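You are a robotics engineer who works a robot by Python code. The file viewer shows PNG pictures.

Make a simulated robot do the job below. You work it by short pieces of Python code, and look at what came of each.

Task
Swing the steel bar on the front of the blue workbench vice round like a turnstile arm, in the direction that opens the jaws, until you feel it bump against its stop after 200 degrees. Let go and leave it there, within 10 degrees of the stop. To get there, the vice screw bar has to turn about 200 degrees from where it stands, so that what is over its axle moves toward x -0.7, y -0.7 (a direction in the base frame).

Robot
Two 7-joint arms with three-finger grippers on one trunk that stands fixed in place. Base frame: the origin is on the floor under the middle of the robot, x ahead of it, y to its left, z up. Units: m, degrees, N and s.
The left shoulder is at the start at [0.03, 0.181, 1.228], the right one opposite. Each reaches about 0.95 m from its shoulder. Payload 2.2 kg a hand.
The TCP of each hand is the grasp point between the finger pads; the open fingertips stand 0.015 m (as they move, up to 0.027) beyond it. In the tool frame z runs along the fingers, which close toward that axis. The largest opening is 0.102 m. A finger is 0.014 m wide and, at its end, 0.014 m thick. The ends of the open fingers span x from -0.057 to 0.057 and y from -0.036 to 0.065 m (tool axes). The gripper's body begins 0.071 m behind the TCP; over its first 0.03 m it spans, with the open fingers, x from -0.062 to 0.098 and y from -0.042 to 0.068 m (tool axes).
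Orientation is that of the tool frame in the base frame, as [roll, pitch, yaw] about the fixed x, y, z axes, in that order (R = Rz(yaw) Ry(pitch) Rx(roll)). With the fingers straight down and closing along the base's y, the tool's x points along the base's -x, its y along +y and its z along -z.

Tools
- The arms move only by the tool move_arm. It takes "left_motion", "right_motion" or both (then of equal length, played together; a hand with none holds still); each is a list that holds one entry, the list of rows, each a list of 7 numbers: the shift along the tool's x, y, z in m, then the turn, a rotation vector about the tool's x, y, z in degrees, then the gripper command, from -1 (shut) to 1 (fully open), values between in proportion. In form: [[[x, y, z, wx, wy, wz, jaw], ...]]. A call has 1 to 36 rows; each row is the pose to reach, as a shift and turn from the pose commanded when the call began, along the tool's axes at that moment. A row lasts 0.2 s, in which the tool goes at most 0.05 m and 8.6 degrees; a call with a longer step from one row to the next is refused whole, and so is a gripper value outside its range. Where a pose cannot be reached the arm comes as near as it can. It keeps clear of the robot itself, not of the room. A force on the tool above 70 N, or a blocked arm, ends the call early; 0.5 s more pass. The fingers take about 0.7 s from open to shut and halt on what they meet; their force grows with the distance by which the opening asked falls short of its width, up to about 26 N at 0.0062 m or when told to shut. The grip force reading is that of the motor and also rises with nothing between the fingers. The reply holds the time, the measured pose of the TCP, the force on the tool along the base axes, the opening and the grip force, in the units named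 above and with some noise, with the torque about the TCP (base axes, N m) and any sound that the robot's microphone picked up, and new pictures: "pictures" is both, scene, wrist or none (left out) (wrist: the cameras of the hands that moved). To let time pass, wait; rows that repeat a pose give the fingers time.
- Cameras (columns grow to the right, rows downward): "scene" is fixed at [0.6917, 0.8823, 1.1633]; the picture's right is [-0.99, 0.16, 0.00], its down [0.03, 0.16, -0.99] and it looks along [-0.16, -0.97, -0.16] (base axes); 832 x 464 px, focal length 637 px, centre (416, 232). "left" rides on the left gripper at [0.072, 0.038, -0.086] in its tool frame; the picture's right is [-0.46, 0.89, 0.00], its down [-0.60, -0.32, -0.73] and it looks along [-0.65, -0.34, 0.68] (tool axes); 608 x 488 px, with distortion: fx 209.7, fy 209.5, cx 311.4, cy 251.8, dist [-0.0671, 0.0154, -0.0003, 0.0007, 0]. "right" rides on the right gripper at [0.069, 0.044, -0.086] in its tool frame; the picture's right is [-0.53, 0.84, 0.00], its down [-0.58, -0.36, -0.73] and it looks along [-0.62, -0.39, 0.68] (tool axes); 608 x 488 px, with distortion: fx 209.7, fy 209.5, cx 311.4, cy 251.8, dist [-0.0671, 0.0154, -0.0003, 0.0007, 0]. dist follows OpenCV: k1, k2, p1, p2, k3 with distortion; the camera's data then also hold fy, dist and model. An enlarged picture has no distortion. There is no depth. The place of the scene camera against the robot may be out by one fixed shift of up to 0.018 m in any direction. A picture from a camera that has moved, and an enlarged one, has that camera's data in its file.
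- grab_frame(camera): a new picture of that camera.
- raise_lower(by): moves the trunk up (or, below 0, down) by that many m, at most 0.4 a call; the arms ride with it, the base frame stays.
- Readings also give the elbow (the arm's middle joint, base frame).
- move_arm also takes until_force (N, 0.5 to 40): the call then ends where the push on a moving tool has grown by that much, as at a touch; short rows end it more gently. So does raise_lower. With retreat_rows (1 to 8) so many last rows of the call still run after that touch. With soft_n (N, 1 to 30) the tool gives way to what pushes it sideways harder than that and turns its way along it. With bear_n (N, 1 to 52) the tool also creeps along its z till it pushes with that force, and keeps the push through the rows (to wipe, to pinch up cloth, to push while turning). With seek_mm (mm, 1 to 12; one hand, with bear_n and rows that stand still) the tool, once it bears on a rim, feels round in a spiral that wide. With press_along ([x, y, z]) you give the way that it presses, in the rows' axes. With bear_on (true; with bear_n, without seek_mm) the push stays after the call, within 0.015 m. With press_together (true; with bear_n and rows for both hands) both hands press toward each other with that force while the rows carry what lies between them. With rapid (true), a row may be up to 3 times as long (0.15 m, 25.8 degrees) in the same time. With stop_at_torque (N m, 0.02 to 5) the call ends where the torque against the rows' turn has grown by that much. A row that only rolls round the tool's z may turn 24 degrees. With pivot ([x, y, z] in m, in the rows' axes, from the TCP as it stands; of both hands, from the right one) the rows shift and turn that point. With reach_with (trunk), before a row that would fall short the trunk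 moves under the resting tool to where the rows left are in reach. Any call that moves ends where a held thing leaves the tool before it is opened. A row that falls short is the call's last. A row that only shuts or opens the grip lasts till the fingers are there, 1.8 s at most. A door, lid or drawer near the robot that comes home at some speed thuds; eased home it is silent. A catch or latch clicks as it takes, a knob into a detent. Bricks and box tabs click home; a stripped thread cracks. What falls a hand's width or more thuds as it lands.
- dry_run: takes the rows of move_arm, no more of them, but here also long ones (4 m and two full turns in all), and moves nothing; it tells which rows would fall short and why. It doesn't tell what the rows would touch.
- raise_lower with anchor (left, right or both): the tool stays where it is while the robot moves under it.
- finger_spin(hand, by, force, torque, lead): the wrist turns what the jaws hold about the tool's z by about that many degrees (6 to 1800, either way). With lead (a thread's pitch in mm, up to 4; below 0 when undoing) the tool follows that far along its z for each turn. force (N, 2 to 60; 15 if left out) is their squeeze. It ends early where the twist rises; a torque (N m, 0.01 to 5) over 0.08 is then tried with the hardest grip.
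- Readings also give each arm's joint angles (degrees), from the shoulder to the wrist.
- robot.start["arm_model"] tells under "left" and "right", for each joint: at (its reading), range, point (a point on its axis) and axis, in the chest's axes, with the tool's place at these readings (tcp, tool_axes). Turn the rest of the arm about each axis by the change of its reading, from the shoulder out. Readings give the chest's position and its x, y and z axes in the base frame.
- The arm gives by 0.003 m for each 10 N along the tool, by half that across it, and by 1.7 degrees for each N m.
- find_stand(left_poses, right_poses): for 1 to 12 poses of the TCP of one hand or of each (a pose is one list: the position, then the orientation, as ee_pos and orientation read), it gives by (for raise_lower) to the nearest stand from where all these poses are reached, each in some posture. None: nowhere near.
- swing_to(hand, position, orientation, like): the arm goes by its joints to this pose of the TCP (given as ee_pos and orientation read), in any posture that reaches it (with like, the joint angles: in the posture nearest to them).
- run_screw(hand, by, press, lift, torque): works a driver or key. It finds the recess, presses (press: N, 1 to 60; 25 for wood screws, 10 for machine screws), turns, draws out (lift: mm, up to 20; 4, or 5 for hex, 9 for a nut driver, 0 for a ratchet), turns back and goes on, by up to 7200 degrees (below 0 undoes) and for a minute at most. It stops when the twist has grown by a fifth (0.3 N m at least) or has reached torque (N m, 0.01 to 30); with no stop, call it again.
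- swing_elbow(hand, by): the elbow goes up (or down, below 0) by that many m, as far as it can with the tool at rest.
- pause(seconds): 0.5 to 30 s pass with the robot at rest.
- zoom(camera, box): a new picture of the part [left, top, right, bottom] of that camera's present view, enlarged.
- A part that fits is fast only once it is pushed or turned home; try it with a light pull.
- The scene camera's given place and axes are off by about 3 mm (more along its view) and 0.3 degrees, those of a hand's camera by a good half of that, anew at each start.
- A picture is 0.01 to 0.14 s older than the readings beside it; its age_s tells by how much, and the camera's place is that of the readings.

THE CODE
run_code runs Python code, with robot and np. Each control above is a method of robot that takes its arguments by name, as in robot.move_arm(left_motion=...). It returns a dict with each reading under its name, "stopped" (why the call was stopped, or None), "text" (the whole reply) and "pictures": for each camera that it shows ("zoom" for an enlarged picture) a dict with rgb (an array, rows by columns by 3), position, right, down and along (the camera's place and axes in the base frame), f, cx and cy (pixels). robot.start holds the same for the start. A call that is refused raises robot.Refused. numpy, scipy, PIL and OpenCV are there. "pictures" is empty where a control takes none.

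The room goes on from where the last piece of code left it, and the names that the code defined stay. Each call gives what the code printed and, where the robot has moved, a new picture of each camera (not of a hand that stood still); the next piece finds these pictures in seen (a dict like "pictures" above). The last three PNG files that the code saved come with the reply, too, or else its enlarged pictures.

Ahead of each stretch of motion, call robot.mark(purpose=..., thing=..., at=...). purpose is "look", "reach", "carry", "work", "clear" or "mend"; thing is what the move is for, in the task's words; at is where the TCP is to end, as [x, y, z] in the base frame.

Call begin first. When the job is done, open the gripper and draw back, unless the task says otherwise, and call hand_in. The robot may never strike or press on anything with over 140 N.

Request:
begin()

```text
The code runs in /workdir/runs/start0.
time: 0.0
left_ee_pos: [0.4751, 0.4414, 1.1251]
left_orientation: [-179.9, -0.1, -179.9]
left_contact_force: [0.2, 0.1, -0.7]
left_torque: [-0.02, 0.0, -0.03]
left_gripper_width: 0.1001
left_finger_force: 0.0
left_joint angles: [24.2, 17.2, 5.2, 95.6, -22.2, 55.5, -12.6]
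left_elbow: [0.1749, 0.3591, 1.5232]
right_ee_pos: [0.4851, -0.0973, 1.1144]
right_orientation: [-180.0, -0.1, -180.0]
right_contact_force: [-0.2, -0.7, 0.3]
right_torque: [0.04, -0.02, 0.02]
right_gripper_width: 0.0995
right_finger_force: 0.0
right_joint angles: [-14.7, 14.1, 26.2, 94.8, -24.6, 52.7, 31.0]
right_elbow: [0.2208, -0.2391, 1.5263]
trunk travel left (down, up): [-0.312, 0.228]
chest position: [0.0038, 0.0015, 1.2261]
chest axes: [[1.0, 0.0004, -0.0029], [-0.0004, 1.0, -0.001], [0.0029, 0.001, 1.0]]
at 0 s; pictures: scene, right, left
```

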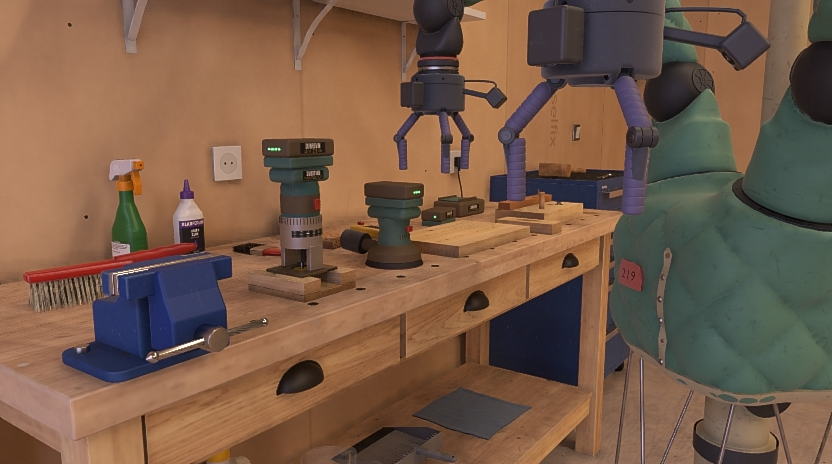

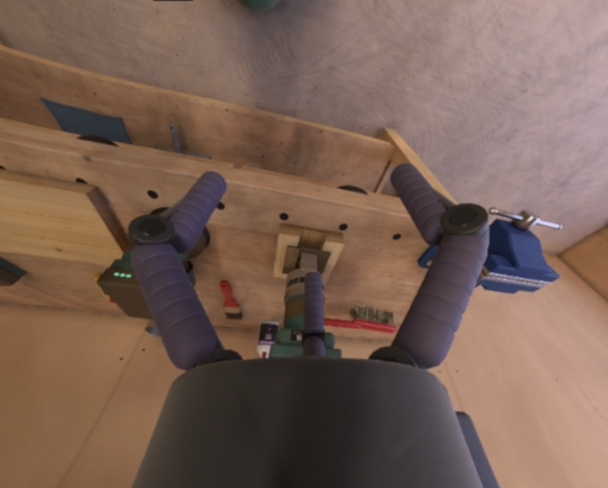

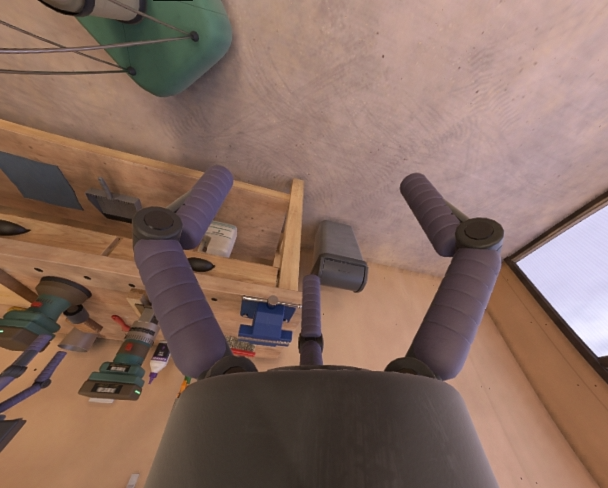

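```python
import json
from PIL import Image
print(robot.start.keys())
for k,v in robot.start['pictures'].items():
    print(k,{a:b for a,b in v.items() if a!='rgb'})
print(robot.start['arm_model'])
Z={}
Z['s']=robot.zoom(camera='scene',box=[50,230,290,400])['pictures']['zoom']
Z['l']=robot.zoom(camera='left',box=[220,275,320,355])['pictures']['zoom']
Z['r']=robot.zoom(camera='right',box=[470,195,590,300])['pictures']['zoom']
for k,v in Z.items():
    print(k,v['rgb'].shape,{a:b for a,b in v.items() if a!='rgb'})
```

```text
dict_keys(['stopped', 'text', 'time', 'left_ee_pos', 'left_orientation', 'left_contact_force', 'left_torque', 'left_gripper_width', 'left_finger_force', 'left_joint angles', 'left_elbow', 'right_ee_pos', 'right_orientation', 'right_contact_force', 'right_torque', 'right_gripper_width', 'right_finger_force', 'right_joint angles', 'right_elbow', 'trunk travel left (down, up)', 'chest position', 'chest axes', 'pictures', 'arm_model'])
scene {'position': array([0.6917, 0.8823, 1.1633]), 'right': array([-0.9874,  0.1582,  0.    ]), 'down': array([ 0.0254,  0.1586, -0.987 ]), 'along': array([-0.1562, -0.9746, -0.1606]), 'f': 637.4, 'cx': 416.0, 'cy': 232.0, 'age_s': 0.029}
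right {'position': array([ 0.4179, -0.0525,  1.1996]), 'right': array([ 0.5336,  0.8457, -0.0016]), 'down': array([ 0.5773, -0.3629,  0.7315]), 'along': array([ 0.618 , -0.3912, -0.6819]), 'f': 209.7, 'cx': 311.4, 'cy': 251.8, 'fy': 209.5, 'dist': array([-0.0671,  0.0154, -0.0003,  0.0007,  0.    ]), 'model': 'radial', 'age_s': 0.025}
left {'position': array([0.403 , 0.4803, 1.2096]), 'right': array([ 0.4635,  0.8861, -0.0019]), 'down': array([ 0.6044, -0.3145,  0.732 ]), 'along': array([ 0.648 , -0.3404, -0.6813]), 'f': 209.7, 'cx': 311.4, 'cy': 251.8, 'fy': 209.5, 'dist': array([-0.0671,  0.0154, -0.0003,  0.0007,  0.    ]), 'model': 'radial', 'age_s': 0.024}
{'left': {'at': [24.24, 17.16, 5.23, 95.62, -22.25, 55.47, -12.56], 'range': [[-129.0, 129.0], [-84.0, 118.0], [-26.0, 95.0], [2.0, 147.0], [-164.0, 164.0], [-115.0, 115.0], [-172.0, 172.0]], 'point': [[0.0269, 0.1227, -0.1558], [0.0265, 0.18, 0.0016], [0.0764, 0.2624, 0.1621], [0.1731, 0.3577, 0.2965], [0.2785, 0.396, 0.2633], [0.4681, 0.4383, 0.131], [0.4684, 0.4384, 0.061]], 'axis': [[-0.0027, 0.3419, 0.9397], [-0.4096, 0.8569, -0.313], [-0.4096, 0.8569, -0.313], [-0.4096, 0.8569, -0.313], [-0.8067, -0.18, 0.5629], [-0.2178, 0.976, 0.0], [-0.0047, -0.001, 1.0]], 'slides': [False, False, False, False, False, False, False], 'tcp': [0.4692, 0.4385, -0.0975], 'tool_axes': [[-1.0, -0.0004, -0.0047], [-0.0004, 1.0, 0.001], [0.0047, 0.001, -1.0]]}, 'right': {'at': [-14.66, 14.09, 26.25, 94.76, -24.65, 52.74, 31.02], 'range': [[-129.0, 129.0], [-84.0, 118.0], [-26.0, 95.0], [2.0, 147.0], [-164.0, 164.0], [-115.0, 115.0], [-172.0, 172.0]], 'point': [[0.0269, -0.1249, -0.1561], [0.0265, -0.1825, 0.0012], [0.0701, -0.2341, 0.1758], [0.215, -0.2391, 0.3002], [0.3167, -0.1964, 0.2612], [0.4776, -0.0997, 0.1198], [0.4779, -0.0996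, 0.0498]], 'axis': [[0.0027, 0.3439, -0.939], [-0.254, 0.9084, 0.332], [-0.254, 0.9084, 0.332], [-0.254, 0.9084, 0.332], [0.6846, 0.4113, -0.6018], [-0.5158, 0.8567, -0.0012], [0.0045, 0.0013, -1.0]], 'slides': [False, False, False, False, False, False, False], 'tcp': [0.4786, -0.0994, -0.1087], 'tool_axes': [[-1.0, -0.0005, -0.0045], [-0.0005, 1.0, 0.0013], [0.0045, 0.0013, -1.0]]}}
s (464, 832, 3) {'position': array([0.6917, 0.8823, 1.1633]), 'right': array([-0.9874,  0.1582,  0.    ]), 'down': array([ 0.0254,  0.1586, -0.987 ]), 'along': array([-0.1562, -0.9746, -0.1606]), 'f': 1739.8, 'cx': 1087.4, 'cy': 5.5, 'age_s': 0.029}
l (486, 608, 3) {'position': array([0.403 , 0.4803, 1.2096]), 'right': array([ 0.4635,  0.8861, -0.0019]), 'down': array([ 0.6044, -0.3145,  0.732 ]), 'along': array([ 0.648 , -0.3404, -0.6813]), 'f': 1226.7, 'cx': 553.9, 'cy': -136.1, 'age_s': 0.024}
r (486, 608, 3) {'position': array([ 0.4179, -0.0525,  1.1996]), 'right': array([ 0.5336,  0.8457, -0.0016]), 'down': array([ 0.5773, -0.3629,  0.7315]), 'along': array([ 0.618 , -0.3912, -0.6819]), 'f': 901.1, 'cx': -692.7, 'cy': 262.3, 'age_s': 0.025}
at 0 s; pictures: 002_zoom.png, 003_zoom.png, 004_zoom.png
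```

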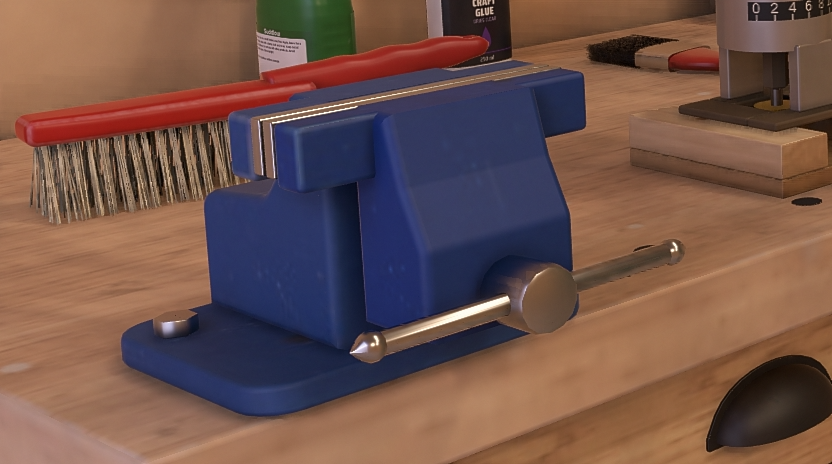

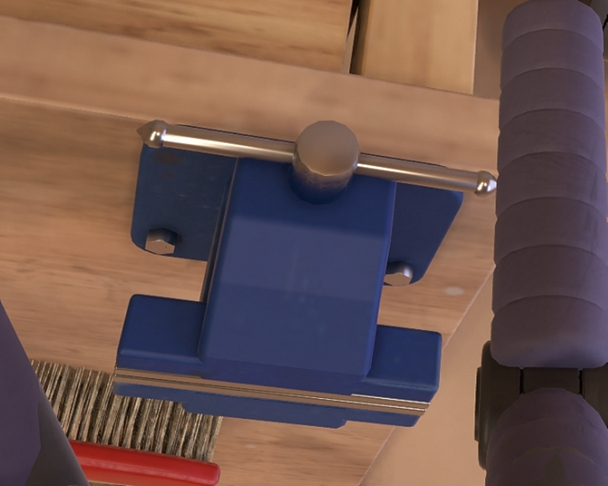

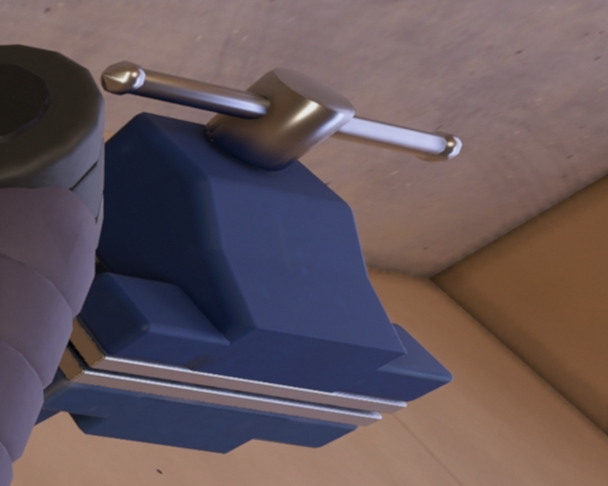

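```python
def ray(c,uv):
    d=c['along']+c['right']*(uv[0]-c['cx'])/c['f']+c['down']*(uv[1]-c['cy'])/c['f']
    return np.array(c['position']),d/np.linalg.norm(d)
def proj(c,p):
    q=np.array(p)-c['position']
    return np.array([c['cx']+c['f']*q@c['right']/(q@c['along']),c['cy']+c['f']*q@c['down']/(q@c['along'])])
def tri(obs):
    A=np.zeros((3,3));b=np.zeros(3);R=[]
    for c,uv in obs:
        o,d=ray(c,uv);M=np.eye(3)-np.outer(d,d);A+=M;b+=M@o;R.append((o,M))
    p=np.linalg.solve(A,b)
    return p,[np.round(M@(p-o)*1000,1) for o,M in R]
np.set_printoptions(precision=4,suppress=True)
pts={'A':dict(s=(369,347),l=(485,183),r=(448,146)),
'B':dict(s=(674,252),l=(154,133),r=(123,77)),
'H':dict(s=(549,299),l=(327,147),r=(314,93))}
for n,o in pts.items():
    print(n,'all',tri([(Z[k],o[k]) for k in 'slr']))
    print(n,'lr',tri([(Z[k],o[k]) for k in 'lr']))
```

```text
A all (array([0.8592, 0.2066, 0.9229]), [array([-4.3, -0. , -3.1]), array([ 1.2,  2. , -0.1]), array([ 3.1, -1.9,  3.1])])
A lr (array([0.8538, 0.2066, 0.9235]), [array([-1. , -0. , -1.6]), array([1. , 0. , 1.6])])
B all (array([0.7519, 0.0965, 0.9221]), [array([-4.9,  0.4, -2.6]), array([ 1.5,  1.6, -0.4]), array([ 3.5, -2. ,  3. ])])
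B lr (array([0.747 , 0.0973, 0.9229]), [array([-1.3, -0. , -1.5]), array([1.3, 0. , 1.5])])
H all (array([0.7986, 0.1579, 0.9223]), [array([-4.8,  0.3, -3.2]), array([1.5, 1.6, 0.2]), array([ 3.3, -1.9,  3. ])])
H lr (array([0.7937, 0.1583, 0.9225]), [array([-1. , -0. , -1.3]), array([1. , 0. , 1.3])])
at 0 s; pictures: none, as the robot has not moved
```

```python
from scipy.spatial.transform import Rotation as Rot
from scipy.optimize import least_squares
A=tri([(Z[k],pts['A'][k]) for k in 'lr'])[0];B=tri([(Z[k],pts['B'][k]) for k in 'lr'])[0]
C=(A+B)/2;u=(A-B);u[2]=0;u/=np.linalg.norm(u);up=np.array([0,0,1.]);n=np.cross(u,up)
print(C,u,n)
def loc(p): return np.round(np.array([(p-C)@u,(p-C)@n,(p-C)@up])*1000,1)
more={'frontTopA':dict(s=(421,250),l=(386,236),r=(352,208)),
'frontTopB':dict(s=(570,219),l=(227,219),r=(209,174)),
'topA':dict(s=(384,116),l=(366,377),r=(404,354)),
'topB':dict(s=(531,87),l=(202,358),r=(254,328)),
'jawA':dict(s=(297,126),l=(436,391)),
'jawB':dict(s=(582,73),l=(119,349))}
for nme,o in more.items():
    p,r=tri([(Z[k],o[k]) for k in o]);print(nme,loc(p),r)
    if 'r' in o: print('   lr',loc(tri([(Z[k],o[k]) for k in 'lr'])[0]))
for nme,o in pts.items():
    print(nme,loc(tri([(Z[k],o[k]) for k in o])[0]))
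M=robot.start['arm_model']['left']
cp=np.array(robot.start['chest position']);ca=np.array(robot.start['chest axes'])
def fk(q,cp=cp,ca=ca):
    T=np.eye(4);P=[]
    for i in range(7):
        p=np.array(M['point'][i]);a=np.array(M['axis'][i]);a/=np.linalg.norm(a)
        P.append(cp+ca.T@(T[:3,:3]@p+T[:3,3]))
        R=Rot.from_rotvec(a*np.radians(q[i]-M['at'][i])).as_matrix()
        Ti=np.eye(4);Ti[:3,:3]=R;Ti[:3,3]=p-R@p;T=T@Ti
    return cp+ca.T@(T[:3,:3]@np.array(M['tcp'])+T[:3,3]), ca.T@T[:3,:3]@np.array(M['tool_axes']).T,P
print(fk(M['at'])[:2])
rg=np.array(M['range'])
def ik(p,R,q0):
    def f(q):
        pp,RR,_=fk(q)
        return np.r_[(pp-p)*1000,Rot.from_matrix(RR@R.T).as_rotvec()*300,(q-q0)*0.01]
    lo=rg[:,0].copy();hi=rg[:,1].copy();lo[6]=-500;hi[6]=500
    s=least_squares(f,np.clip(q0,lo+.01,hi-.01),bounds=(lo,hi));return s.x,np.linalg.norm(s.fun[:6])
for sgn in (1,-1):
    x=sgn*u;R0=np.c_[x,np.cross(n,x),n]
    print('sgn',sgn,R0[:,1],Rot.from_matrix(R0).as_euler('xyz',degrees=True), 'turn from start',np.degrees(Rot.from_matrix(R0@fk(M['at'])[1].T).magnitude()))
    q=np.array(M['at'])
    for th in (0,50,100,150,205):
        Q=Rot.from_rotvec(n*np.radians(th)).as_matrix()
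        q,e=ik(C+Q@(0.045*u),Q@R0,q);print(th,np.round(q,1),round(e,2))
```

```text
[0.8004 0.152  0.9232] [0.6992 0.715  0.    ] [ 0.715  -0.6992  0.    ]
frontTopA [39.4 26.5 22.7] [array([-5.3,  0.1, -4.5]), array([1.8, 2.1, 0.5]), array([ 3.5, -2.2,  3.9])]
   lr [35.4 21.8 22.6]
frontTopB [-33.   24.   22.7] [array([-5.3, -0.5, -0.9]), array([ 1.6,  3.4, -2.4]), array([ 3.6, -2.9,  3.4])]
   lr [-37.8  18.3  25.5]
topA [39.6 48.9 77.5] [array([-3.7, -0.3, -2.8]), array([ 0.9,  2.1, -1.5]), array([ 2.8, -1.8,  4.3])]
   lr [36.1 45.  77.7]
topB [-32.3  47.1  78.2] [array([-4.4, -0.2, -2.2]), array([ 1.7,  2.5, -1.3]), array([ 2.7, -2.3,  3.5])]
   lr [-36.1  42.3  79. ]
jawA [72.8 63.1 78.8] [array([-0.6,  0.2, -1.6]), array([ 0.6, -0.2,  1.6])]
jawB [-70.9  66.2  75.5] [array([-0.9,  0.4, -2.4]), array([ 0.9, -0.4,  2.4])]
A [80.2  3.9 -0.2]
B [-73.5   4.1  -1.1]
H [ 3.  -5.4 -0.9]
(array([0.4725, 0.4401, 1.1268]), array([[-1.    , -0.0008,  0.0018],
       [-0.0008,  1.    ,  0.    ],
       [-0.0018,  0.    , -1.    ]]))
sgn 1 [-0.  0.  1.] [90.      0.     45.6409] turn from start 148.12685458687577
0 [ 21.9 105.6  -9.9  21.4 -91.5 -61.2 -38.1] 0.06
50 [ 20.5  82.   12.2  32.4 -85.4 -60.3 -99.2] 0.01
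100 [  18.9   68.4   31.3   32.   -81.4  -59.6 -155.1] 0.0
150 [  18.4   65.    45.8   22.   -80.4  -59.4 -206.4] 0.0
205 [  19.6   75.8   48.     3.6  -84.4  -59.6 -255.1] 0.0
sgn -1 [ 0.  0. -1.] [ -90.        0.     -134.3591] turn from start 98.5976997422828
0 [ 21.9 105.4  -9.1  20.6  88.4  61.2 -37.9] 0.04
50 [ 20.5  80.9  16.9  27.4  93.8  60.2 -97.5] 0.01
100 [  18.9   67.2   38.8   22.6   96.8   59.2 -151.6] 0.0
150 [  18.4   65.5   53.9    8.5   96.7   58.7 -200.8] 0.0
205 [  19.6   76.1   48.6    2.    95.2   59.6 -254.3] 0.0
at 0 s; pictures: none, as the robot has not moved
```

```python
def plane(c,a,b):
    o,d1=ray(c,a);_,d2=ray(c,b);N=np.cross(d1,d2);N/=np.linalg.norm(N);return N,N@o
Zs=dict(Z['s']);Zs['position']=Z['s']['position']+np.array([-0.0095,0,-0.0025])
for nme,(s,l) in {'top':(((260,455),(832,258)),((0,98),(135,117))),'low':(((520,464),(832,310)),((0,18),(497,98)))}.items():
    N1,d1=plane(Zs,*s);N2,d2=plane(Z['l'],*l)
    p=np.linalg.solve(np.array([N1,N2,u]),[d1,d2,u@C]);dd=np.cross(N1,N2);print(nme,loc(p),dd/np.linalg.norm(dd))
    dd=np.cross(N2,up);print(dd/np.linalg.norm(dd))
Rb=np.c_[u,up,n]
for dz in (0,-0.1,-0.15,-0.2):
  for roll in (60,):
    R0=Rb@Rot.from_euler('z',roll,degrees=True).as_matrix()
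    print('dz',dz,'roll',roll,Rot.from_matrix(R0).as_euler('xyz',degrees=True),'turn',np.degrees(Rot.from_matrix(R0@fk(M['at'])[1].T).magnitude()))
    q=np.array([22,50,10,70,90,60,80.])
    for th in (0,50,100,150,210):
        Q=Rot.from_rotvec(n*np.radians(th)).as_matrix()
        q,e=ik(C+Q@(0.046*u)-0.014*n-dz*up,Q@R0,q);print(th,np.round(q,1),round(e,2))
R0=Rb@Rot.from_euler('z',60,degrees=True).as_matrix()
poses=[]
for th in (0,50,100,150,180,210):
    Q=Rot.from_rotvec(n*np.radians(th)).as_matrix()
    poses.append(list(C+Q@(0.046*u)-0.014*n)+list(Rot.from_matrix(Q@R0).as_euler('xyz',degrees=True)))
print(robot.find_stand(left_poses=poses)['text'])
z=robot.zoom(camera='scene',box=[470,0,790,230])
```

```text
top [  -0.   176.8 -106.1] [-0.5824 -0.8095 -0.0745]
[-0.6858 -0.7278  0.    ]
low [  -0.   340.  -264.1] [-0.9119 -0.0276  0.4094]
[-0.6967 -0.7174  0.    ]
dz 0 roll 60 [ 90.     -60.      45.6409] turn 169.87187102303514
0 [23.  97.8 -3.9 28.1 90.6 62.1 76.3] 0.01
50 [21.5 79.6 12.8 36.1 95.  61.2 18.8] 0.0
100 [ 20.   66.7  30.   37.2  99.   60.7 -37.4] 0.0
150 [ 19.5  63.   43.6  29.2 100.5  60.7 -89.7] 0.0
210 [  20.9   73.3   47.2   10.    96.5   60.9 -143.5] 0.0
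dz -0.1 roll 60 [ 90.     -60.      45.6409] turn 169.87187102303514
0 [20.3 74.6  5.3 47.  94.9 60.1 70.5] 0.0
50 [18.7 63.8 14.4 50.7 97.1 59.1 18.1] 0.0
100 [ 17.   53.2  27.   53.2 101.1  58.5 -37.4] 0.0
150 [ 16.3  48.5  39.2  49.2 103.6  58.8 -91.4] 0.0
210 [  17.8   52.8   47.6   34.6  101.4   59.4 -149.1] 0.0
dz -0.15 roll 60 [ 90.     -60.      45.6409] turn 169.87187102303514
0 [18.9 67.4  6.5 52.3 95.3 58.9 71.3] 0.0
50 [17.3 57.7 14.3 55.1 97.  57.8 20. ] 0.0
100 [ 15.4  47.5  26.   57.7 100.9  57.  -35.1] 0.0
150 [ 14.7  42.3  38.1  54.5 103.8  57.3 -89.6] 0.0
210 [  16.2   45.2   47.6   41.3  102.1   58.1 -148.3] 0.0
dz -0.2 roll 60 [ 90.     -60.      45.6409] turn 169.87187102303514
0 [17.5 61.4  6.7 56.1 95.  57.6 73.4] 0.0
50 [15.8 52.6 13.6 58.3 96.2 56.3 23. ] 0.0
100 [ 13.9  42.7  24.6  61.  100.1  55.3 -31.9] 0.0
150 [ 13.1  36.9  36.7  58.6 103.3  55.5 -86.7] 0.0
210 [  14.6   38.6   47.1   46.4  102.1   56.6 -146.3] 0.0
by: -0.3
at 0 s; pictures: scene, 006_zoom.png
```

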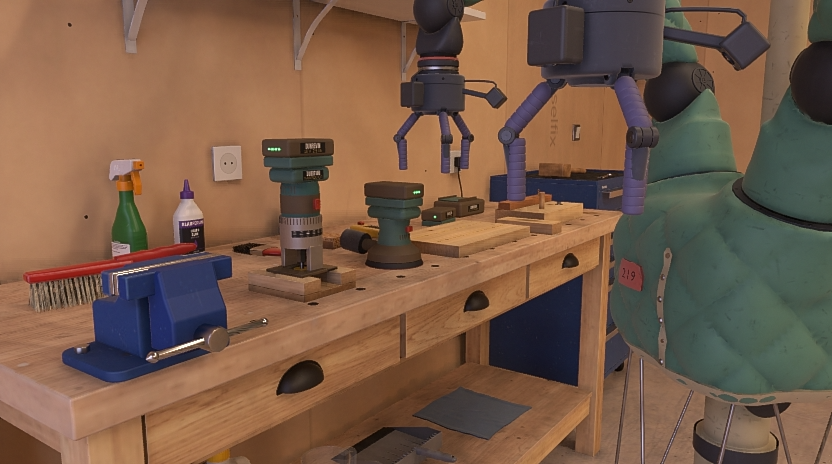

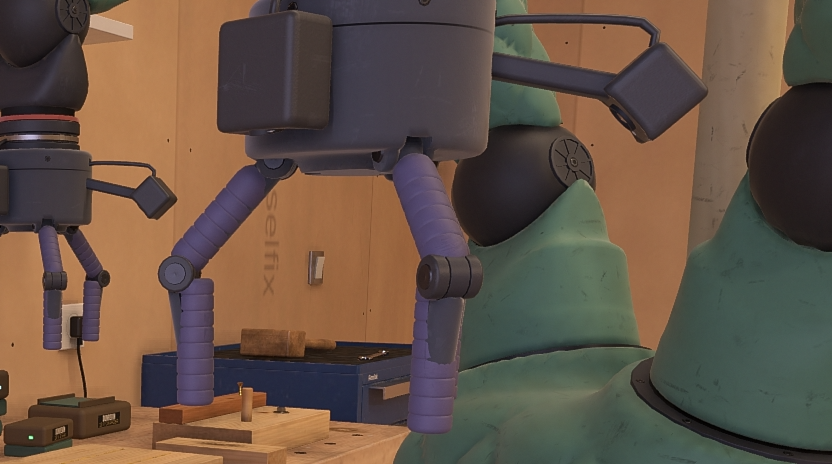

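```python
import cv2
def und(c,uv):
    K=np.array([[c['f'],0,c['cx']],[0,c.get('fy',c['f']),c['cy']],[0,0,1]])
    p=cv2.undistortPoints(np.array([[uv]],float),K,np.array(c['dist']))[0,0]
    return (c['cx']+c['f']*p[0],c['cy']+c['f']*p[1])
SP=robot.start['pictures'];cr=SP['right'];cl=SP['left'];cs=dict(SP['scene']);cs['position']=cs['position']+np.array([-0.0095,0,-0.0025])
N1,d1=plane(cr,und(cr,(235,167)),und(cr,(390,196)))
N2,d2=plane(Z['l'],(0,98),(135,117))
print('edge',loc(np.linalg.solve(np.array([N1,N2,u]),[d1,d2,u@C])))
p,r=tri([(cs,(394,187)),(cr,und(cr,(128,290))),(cl,und(cl,(15,335)))]);print('sander top',p,loc(p),r)
print('right hand',loc(np.array(robot.start['right_ee_pos'])))
def pose(r,h='left'):
    return np.array(r[h+'_ee_pos']),Rot.from_euler('xyz',r[h+'_orientation'],degrees=True).as_matrix()
def rows_from(p0,Rc,PP,RR,J):
    return [[*map(float,Rc.T@(p-p0)),*map(float,Rot.from_matrix(Rc.T@R).as_rotvec(degrees=True)),float(j)] for p,R,j in zip(PP,RR,J)]
p0,Rs=pose(robot.start)
pre=C+0.046*u-0.085*n
rv=Rot.from_matrix(R0@Rs.T).as_rotvec();print(np.degrees(rv))
for dz in (0,-0.15):
    q=np.array(M['at']);print('dz',dz)
    for s in np.linspace(0,1,11)[1:]:
        q,e=ik(p0+(pre-dz*up-p0)*s,Rot.from_rotvec(rv*s).as_matrix()@Rs,q);print(round(s,1),np.round(q,1),round(e,2))
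ss=np.linspace(0,1,25)[1:]
rows=rows_from(p0,Rs,[p0+(pre-p0)*s for s in ss],[Rot.from_rotvec(rv*s).as_matrix()@Rs for s in ss],[1]*24)
print(robot.dry_run(left_motion=[rows])['text'])
```

```text
edge [ -0.   18.3 -16.1]
sander top [ 0.5055 -0.465   1.0263] [-647.3  220.5  103.2] [array([ -8.1,   2. , -10.7]), array([ 8.6, -1. ,  6.1]), array([-0.5, -1. ,  4.6])]
right hand [-398.7  -51.1  191.2]
[-95.935   72.8129 119.5384]
dz 0
0.1 [ 24.7  28.7   2.9  83.4 -12.3  67.1  -6.5] 0.0
0.2 [25.9 39.7  0.6 71.9 -2.6 77.6  1. ] 0.0
0.3 [27.4 50.7 -1.7 60.5  7.3 86.7 10.2] 0.0
0.4 [29.1 61.3 -3.9 49.8 18.  93.7 21.2] 0.0
0.5 [30.6 71.1 -5.7 40.5 29.4 97.5 33.6] 0.0
0.6 [31.7 78.9 -6.7 34.4 41.  97.  45.8] 0.0
0.7 [32.2 82.9 -5.8 33.7 52.3 91.7 55.3] 0.0
0.8 [32.  83.7 -3.2 37.2 63.9 83.6 61.1] 0.0
0.9 [30.8 83.5  0.1 41.6 76.9 74.9 64.1] 0.0
1.0 [28.4 83.6  3.2 45.1 92.  66.7 65.4] 0.0
dz -0.15
0.1 [ 24.2  28.    2.3  83.1 -12.1  68.9  -6.4] 0.0
0.2 [25.  38.3 -0.4 71.3 -2.5 80.8  1.7] 0.0
0.3 [26.2 48.2 -3.  60.1  7.7 90.8 11.9] 0.0
0.4 [27.5 57.1 -5.  50.4 18.7 97.7 24.2] 0.0
0.5 [ 28.7  64.1  -6.2  43.9  30.4 100.2  37.3] 0.0
0.6 [29.5 67.4 -5.8 42.7 42.  97.4 48.9] 0.0
0.7 [29.7 67.2 -3.7 46.5 53.3 90.3 57.3] 0.0
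0.8 [29.1 65.2 -0.6 52.7 65.1 81.4 62.5] 0.0
0.9 [27.4 62.7  2.8 59.2 78.6 72.2 65.2] 0.0
1.0 [24.4 60.6  6.  64.7 94.5 63.7 65.8] 0.0
every row is in reach
at 0 s; pictures: scene
```

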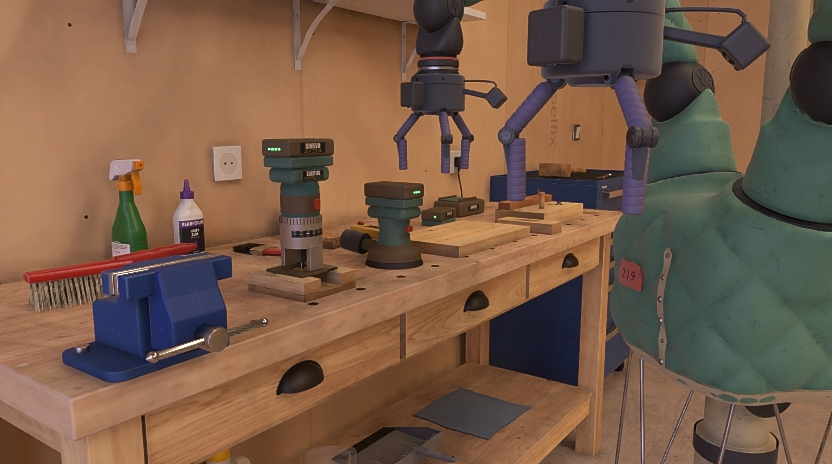

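```python
pre=C+0.046*u-0.065*n
robot.mark(purpose='reach',thing='vice screw bar',at=[float(x) for x in C+0.046*u-0.014*n])
r=robot.raise_lower(by=-0.15);print(r['text'])
def ease(N,k=4):
    v=np.ones(N)
    for i in range(k):
        v[i]=min(v[i],(i+1)/(k+1));v[-1-i]=min(v[-1-i],(i+1)/(k+1))
    return np.cumsum(v)/v.sum()
p0,Rs=pose(r)
rv=Rot.from_matrix(R0@Rs.T).as_rotvec()
ss=ease(25)
rows=rows_from(p0,Rs,[p0+(pre-p0)*s for s in ss],[Rot.from_rotvec(rv*s).as_matrix()@Rs for s in ss],[1]*25)
d=robot.dry_run(left_motion=[rows])['text'];print(d)
if r['stopped'] is None and 'every row is in reach' in d:
    r=robot.move_arm(left_motion=[rows]);print(r['text']);print(loc(pose(r)[0]))
```

```text
time: 2.6
left_ee_pos: [0.4758, 0.4407, 0.9749]
left_orientation: [-179.9, -0.1, -179.9]
left_contact_force: [-0.4, 0.2, -0.3]
left_torque: [0.01, 0.04, -0.03]
left_gripper_width: 0.1001
left_finger_force: 0.0
left_joint angles: [24.2, 17.4, 4.8, 95.8, -22.2, 55.5, -12.6]
left_elbow: [0.1771, 0.359, 1.3743]
right_ee_pos: [0.4851, -0.0984, 0.9643]
right_orientation: [-179.9, -0.1, -180.0]
right_contact_force: [-0.4, -1.1, 0.1]
right_torque: [-0.02, 0.0, -0.01]
right_gripper_width: 0.0995
right_finger_force: 0.0
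right_joint angles: [-14.7, 14.4, 25.9, 94.8, -24.7, 52.8, 31.0]
right_elbow: [0.221, -0.2372, 1.3756]
trunk travel left (down, up): [-0.162, 0.378]
chest position: [0.0033, 0.0011, 1.0781]
chest axes: [[1.0, 0.0, -0.0029], [0.0, 1.0, -0.001], [0.0029, 0.001, 1.0]]
every row is in reach
time: 9.0
left_ee_pos: [0.7831, 0.2289, 0.9252]
left_orientation: [90.1, -60.0, 45.5]
left_contact_force: [-0.8, -0.9, -0.4]
left_torque: [0.02, 0.0, 0.0]
left_gripper_width: 0.1001
left_finger_force: 0.2
left_joint angles: [22.7, 60.1, 7.9, 63.0, 95.5, 62.5, 65.9]
left_elbow: [0.3521, 0.352, 1.1522]
right_ee_pos: [0.4851, -0.0986, 0.9638]
right_orientation: [-179.9, -0.1, -180.0]
right_contact_force: [-0.6, 0.4, -0.6]
right_torque: [-0.01, -0.02, -0.02]
right_gripper_width: 0.0995
right_finger_force: 0.1
right_joint angles: [-14.7, 14.3, 26.0, 95.0, -24.7, 52.7, 31.1]
right_elbow: [0.221, -0.2372, 1.3756]
left joints allow a turn about the tool's z of: [260.0, -100.0]
trunk travel left (down, up): [-0.162, 0.378]
chest position: [0.004, 0.0009, 1.0776]
chest axes: [[1.0, 0.0, -0.0036], [0.0, 1.0, -0.0008], [0.0036, 0.0008, 1.0]]
[ 42.9 -66.1   2. ]
at 9 s; pictures: scene, right, left
```

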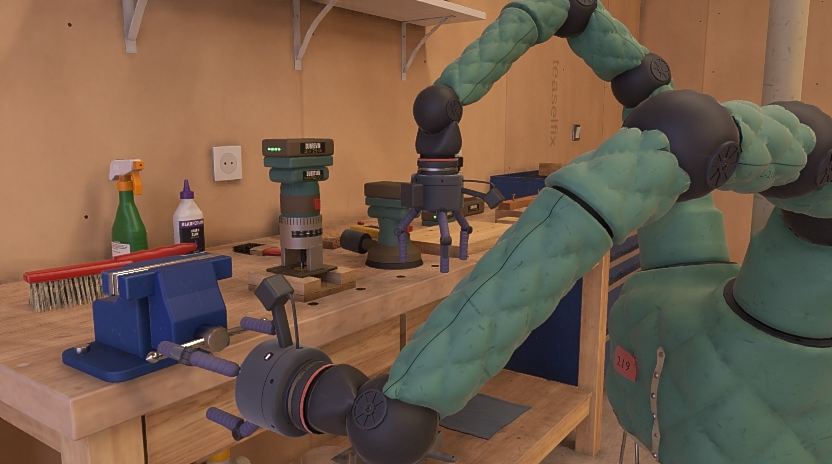

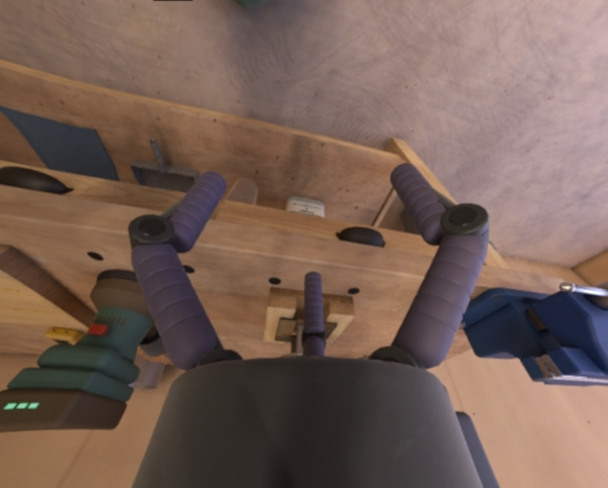

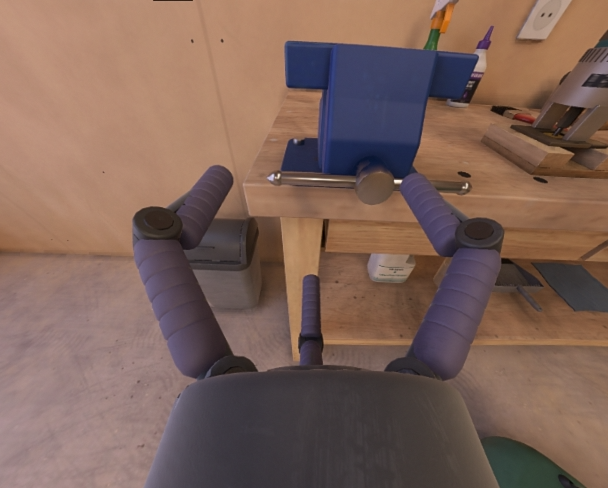

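```python
Z['l2']=robot.zoom(camera='left',box=[255,110,485,260])['pictures']['zoom']
Z['r2']=robot.zoom(camera='right',box=[530,260,608,330])['pictures']['zoom']
Z['s2']=robot.zoom(camera='scene',box=[110,290,330,450])['pictures']['zoom']
for k in ('l2','r2','s2'):
    print(k,{a:b for a,b in Z[k].items() if a!='rgb'})
    print([proj(Z[k],p).round(1) for p in (A,B,C-0.009*n)])
```

```text
l2 {'position': array([0.7251, 0.2926, 1.0061]), 'right': array([-0.7   , -0.713 ,  0.0403]), 'down': array([-0.5414,  0.4931, -0.681 ]), 'along': array([ 0.4657, -0.4985, -0.7312]), 'f': 525.0, 'cx': 146.3, 'cy': 421.2, 'age_s': 0.042}
[array([ 43. , 241.7]), array([522.2, 260.8]), array([291.8, 266.5])]
r2 {'position': array([ 0.4171, -0.0537,  1.0497]), 'right': array([ 0.5322,  0.8466, -0.0025]), 'down': array([ 0.5796, -0.3622,  0.73  ]), 'along': array([ 0.6171, -0.3899, -0.6834]), 'f': 1350.2, 'cx': -1469.0, 'cy': -56.5, 'age_s': 0.043}
[array([937.1, 297.6]), array([303.8, 199.7]), array([703.5, 225. ])]
s2 {'position': array([0.6917, 0.8823, 1.1633]), 'right': array([-0.9874,  0.1582,  0.    ]), 'down': array([ 0.0254,  0.1586, -0.987 ]), 'along': array([-0.1562, -0.9746, -0.1606]), 'f': 1848.5, 'cx': 984.4, 'cy': -168.2, 'age_s': 0.047}
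[array([249.7, 199.7]), array([568.8,  97.4]), array([437.4, 148.5])]
at 9 s; pictures: 014_zoom.png, 015_zoom.png, 016_zoom.png
```

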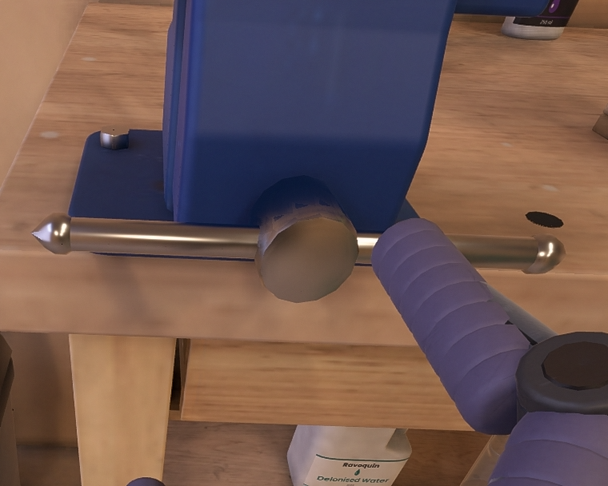

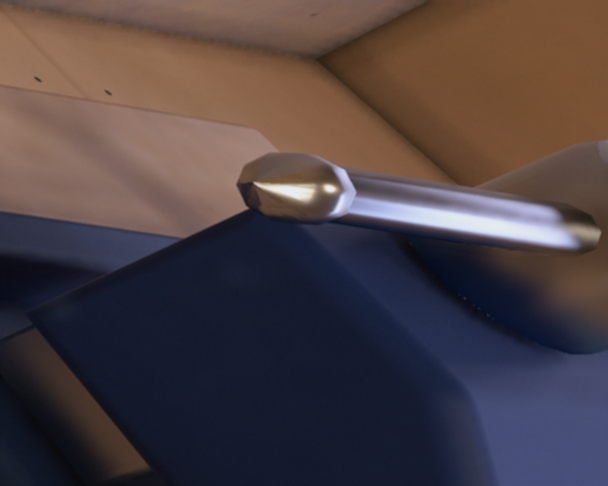

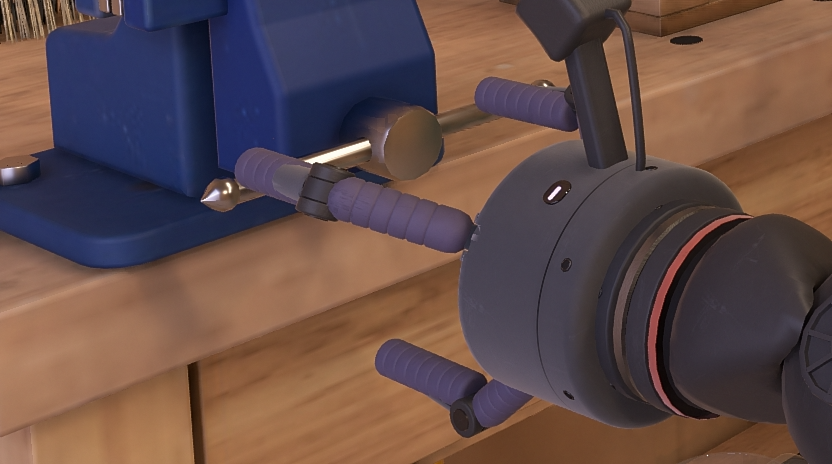

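```python
pts['A'].update(l2=(58,234),s2=(222,194));pts['B'].update(l2=(544,254),r2=(297,187));pts['H'].update(l2=(307,259),s2=(414,144))
pts['FA']=dict(s=(421,250),l=(386,236),r=(352,208),l2=(186,135))
pts['FB']=dict(s=(570,219),l=(227,219),r=(209,174),l2=(428,146))
names=list(pts)
pl,Rl=pose(r)
tips=[(pl+Rl@np.array([0.0572*np.cos(a),0.0572*np.sin(a),0.013]),uv) for a,uv in zip(np.radians([-30,90,210]),[(249,168),(486,95),(387,360)])]
def cam(k,x):
    i='slr'.index(k[0]);e=x[6*i:6*i+6];c=dict(Z[k]);Rc=np.c_[c['right'],c['down'],c['along']]
    c['position']=c['position']+Rc@e[:3]/1000
    if k=='l': c['position']=c['position']+x[18:21]/1000
    Rc=Rc@Rot.from_rotvec(e[3:],degrees=True).as_matrix();c['right'],c['down'],c['along']=Rc.T;return c
def res(x):
    o=[]
    for j,nm in enumerate(names):
        P=x[21+3*j:24+3*j]/1000
        for k,uv in pts[nm].items():
            c=cam(k,x);dist=(P-c['position'])@c['along']
            o+=list((proj(c,P)-uv)/c['f']*dist*1000/(0.5 if j<3 else 2))
    c=cam('s2',x)
    for P,uv in tips: o+=list((proj(c,P)-uv)/c['f']*700/1.5)
    o+=list(x[:21]/np.array([10]*3+[.3]*3+[1.2]*3+[.17]*3+[2.5]*3+[.25]*3+[1]*3))
    return np.array(o)
x0=np.r_[np.zeros(21),np.concatenate([tri([(Z[k],uv) for k,uv in pts[nm].items()])[0] for nm in names])*1000]
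s=least_squares(res,x0);print(s.x[:21].round(2),s.cost,np.abs(s.fun).max())
P={nm:s.x[21+3*j:24+3*j]/1000 for j,nm in enumerate(names)}
for nm in P: print(nm,loc(P[nm]))
dd=P['A']-P['B'];print(np.linalg.norm(dd),dd/np.linalg.norm(dd),np.degrees(np.arctan2(dd[1],dd[0])),loc((P['A']+P['B'])/2))
print([ (proj(cam('s2',s.x),p).round(1),uv) for p,uv in tips])
N1,d1=plane(cam('l2',s.x),(0,252),(500,279));N2,d2=plane(cam('l',s.x),(0,98),(135,117))
print('edge',loc(np.linalg.solve(np.array([N1,up,u]),[d1,0.88,u@C])),loc(np.linalg.solve(np.array([N2,up,u]),[d2,0.88,u@C])))
```

```text
[ 9.21 -0.71 10.17 -0.01  0.11 -0.02 -0.54  0.22 -0.47  0.01 -0.19  0.1
 -0.72  2.6  -3.98 -0.02  0.05 -0.05 -0.33 -0.51 -0.03] 12.400284818673763 1.6078672657546536
A [72.6 -2.8  4.5]
B [-78.8  -2.4   3.3]
H [ -3.  -11.8   3.7]
FA [33.1 19.8 26.7]
FB [-38.8  17.   27.1]
0.15145420220520006 [0.6973 0.7167 0.0085] 45.7846782760284 [-3.1 -2.6  3.9]
[(array([250.7, 167.2]), (249, 168)), (array([487.7,  93.9]), (486, 95)), (array([389., 357.]), (387, 360))]
edge [  0.   64.9 -43.2] [ -0.   67.2 -43.2]
at 9 s; pictures: none, as the robot has not moved
```

```python
C=(P['A']+P['B'])/2
yaw=np.radians(45.8);u=np.array([np.cos(yaw),np.sin(yaw),0]);n=np.cross(u,up)
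R0=np.c_[u,up,n]@Rot.from_euler('z',60.3,degrees=True).as_matrix()
G=C+0.046*u-0.0135*n+0.0042*up
robot.mark(purpose='reach',thing='vice screw bar',at=[float(x) for x in G])
p0,Rs=pose(r);rv=Rot.from_matrix(R0@Rs.T).as_rotvec()
ss=ease(7,3)
rows=rows_from(p0,Rs,[p0+(G-p0)*t for t in ss],[Rot.from_rotvec(rv*t).as_matrix()@Rs for t in ss],[0.7,0.4,0.1,0,0,0,0])
def show(r):
    p,R=pose(r);F=np.array(r['left_contact_force']);T=np.array(r['left_torque'])
    xx=(R@R0.T)@u;ang=np.degrees(np.arctan2(xx@up,xx@u));ang=(ang+60)%360-60
    Q=Rot.from_rotvec(n*np.radians(ang)).as_matrix();er=Q@u;et=Q@up
    print('t',r['time'],'stopped',r['stopped'],'roll %.1f'%ang,'tcp(rad,tan,n)',np.round(1000*np.array([(p-C)@er,(p-C)@et,(p-C)@n]),1),
      'F(rad,tan,n)',np.round([F@er,F@et,F@n],1),'T',np.round([T@er,T@et,T@n],2),'axle torque %.2f'%((T+np.cross(p-C,F))@n),'w',r['left_gripper_width'],'grip',r['left_finger_force'])
    return ang
r=robot.move_arm(left_motion=[rows]);show(r)
if r['stopped'] is None and np.linalg.norm(r['left_contact_force'])<4 and np.linalg.norm(pose(r)[0]-G)<0.0025:
    r=robot.move_arm(left_motion=[[[0,0,0,0,0,0,-1]]]);show(r);print(r['text'])
```

```text
t 10.8 stopped None roll 0.2 tcp(rad,tan,n) [ 47.5   4.  -13.6] F(rad,tan,n) [-0.1  0.6  0.1] T [0.02 0.02 0.02] axle torque 0.05 w 0.0491 grip 0.1
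t 12.0 stopped None roll -0.1 tcp(rad,tan,n) [ 46.5   2.9 -13. ] F(rad,tan,n) [-1.1  0.6 -0.1] T [-0.04 -0.03 -0.  ] axle torque 0.03 w 0.0151 grip 26.0
time: 12.0
left_ee_pos: [0.8195, 0.194, 0.9299]
left_orientation: [89.9, -60.2, 46.0]
left_contact_force: [-0.8, -0.7, 0.6]
left_mean force: [-0.24, -0.28, 0.2]
left_torque: [-0.03, -0.03, -0.03]
left_gripper_width: 0.0151
left_finger_force: 26.0
left_joint angles: [18.7, 65.2, 5.8, 56.5, 96.7, 58.9, 69.1]
left_elbow: [0.369, 0.3283, 1.1373]
right_ee_pos: [0.485, -0.0988, 0.9639]
right_orientation: [-179.9, -0.1, -180.0]
right_contact_force: [-0.2, 0.3, 0.1]
right_mean force: [-0.02, 0.2, 0.09]
right_torque: [0.01, 0.01, 0.0]
right_gripper_width: 0.0995
right_finger_force: 0.1
right_joint angles: [-14.7, 14.2, 26.0, 95.0, -24.7, 52.7, 31.1]
right_elbow: [0.2197, -0.2378, 1.3774]
left joints allow a turn about the tool's z of: [250.0, -100.0]
trunk travel left (down, up): [-0.162, 0.378]
chest position: [0.0039, 0.0007, 1.0776]
chest axes: [[1.0, 0.0, -0.0035], [0.0, 1.0, -0.0006], [0.0035, 0.0006, 1.0]]
at 12 s; pictures: scene, left
```

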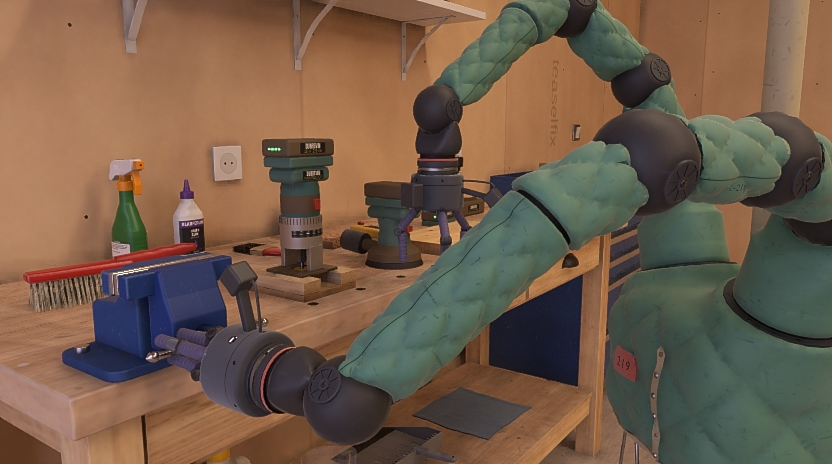

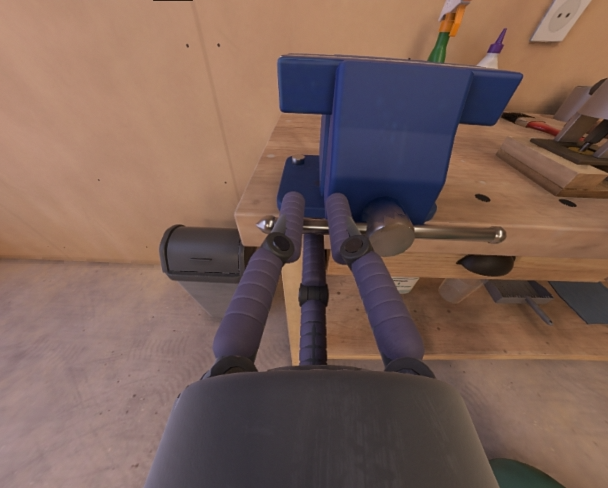

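```python
Z['l3']=robot.zoom(camera='left',box=[245,140,515,320])['pictures']['zoom']
Z['s3']=robot.zoom(camera='scene',box=[50,230,290,400])['pictures']['zoom']
Z['sj0']=robot.zoom(camera='scene',box=[95,245,235,310])['pictures']['zoom']
print([proj(cam('l3',s.x),P[k]).round(1) for k in 'ABH'])
pg,Rg=pose(r)
piv=Rg.T@(C-pg);ax=Rg.T@n;print(piv,ax)
def arc(angs,piv=piv,ax=ax):
    out=[]
    for a in angs:
        Q=Rot.from_rotvec(ax*a,degrees=True)
        out.append([*map(float,piv-Q.apply(piv)),*map(float,ax*a),-1.0])
    return out
print(robot.dry_run(left_motion=[arc(np.arange(7,211,7))])['text'])
```

```text
[array([ 46.9, 236.9]), array([555.2, 254.2]), array([312.9, 267.6])]
[-0.0256  0.039   0.0129] [-0.0017  0.0013  1.    ]
every row is in reach
at 12 s; pictures: scene, 020_zoom.png, 021_zoom.png, 022_zoom.png
```

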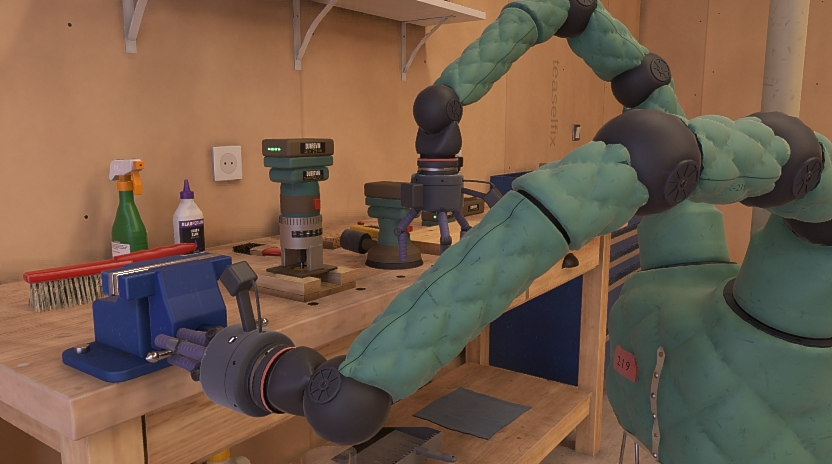

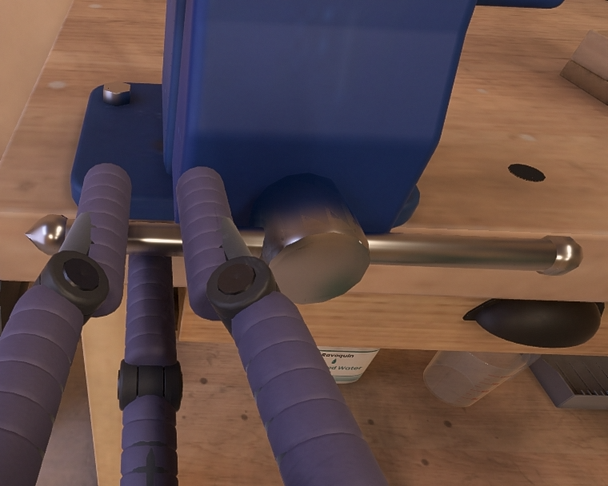

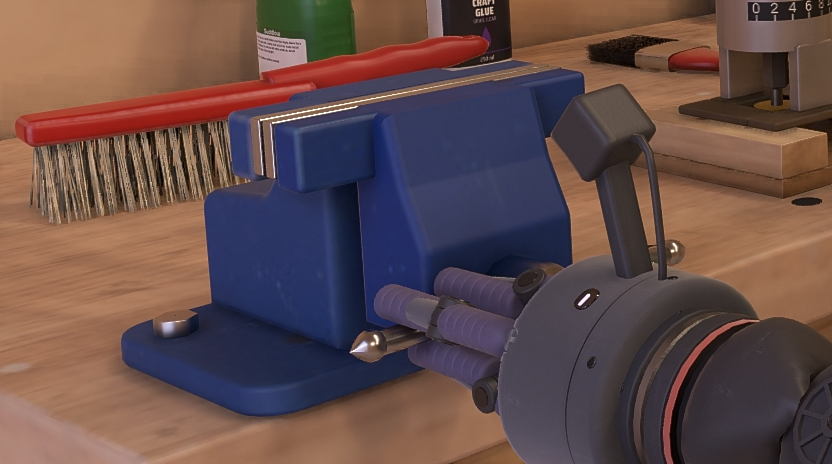

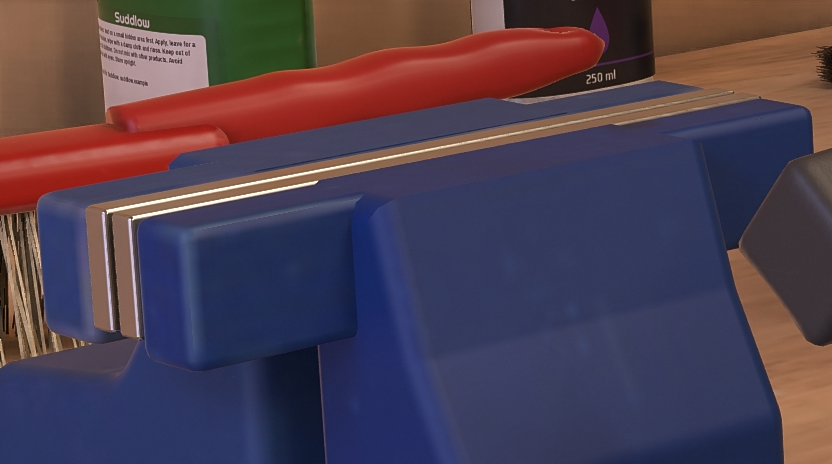

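```python
piv=Rg.T@(-0.0473*u-0.0036*up+0.013*n);ax=np.array([0,0,1.])
def at(a): return [float(x) for x in C+Rot.from_rotvec(n*a,degrees=True).apply(G-C)]
robot.mark(purpose='work',thing='vice screw bar',at=at(200))
r=robot.move_arm(left_motion=[arc(80*ease(16,2),piv,ax)],until_force=25);a=show(r);print(r['text'])
Z['s4']=robot.zoom(camera='scene',box=[50,230,290,400])['pictures']['zoom']
```

```text
t 15.8 stopped None roll 80.0 tcp(rad,tan,n) [ 45.4   4.1 -13.6] F(rad,tan,n) [-1.9 -0.3 -4.8] T [ 0.18  0.14 -0.11] axle torque -0.11 w 0.0147 grip 25.7
time: 15.8
left_ee_pos: [0.7893, 0.1638, 0.9725]
left_orientation: [-90.0, -39.7, -133.9]
left_contact_force: [-3.5, 3.3, -1.9]
left_torque: [-0.15, 0.0, 0.2]
left_gripper_width: 0.0147
left_finger_force: 25.7
left_joint angles: [15.8, 49.6, 19.0, 63.2, 101.4, 57.2, -16.4]
left_elbow: [0.346, 0.3204, 1.1914]
right_ee_pos: [0.485, -0.0983, 0.964]
right_orientation: [-179.9, -0.1, -180.0]
right_contact_force: [0.3, -0.6, 0.4]
right_torque: [0.02, 0.02, 0.0]
right_gripper_width: 0.0995
right_finger_force: 0.0
right_joint angles: [-14.7, 14.3, 26.0, 94.9, -24.7, 52.8, 31.1]
right_elbow: [0.2197, -0.2378, 1.3774]
left joints allow a turn about the tool's z of: [160.0, -190.0]
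trunk travel left (down, up): [-0.162, 0.378]
chest position: [0.0038, 0.0012, 1.0776]
chest axes: [[1.0, 0.0001, -0.0034], [-0.0001, 1.0, -0.0011], [0.0034, 0.0011, 1.0]]
at 16 s; pictures: scene, left, 026_zoom.png
```

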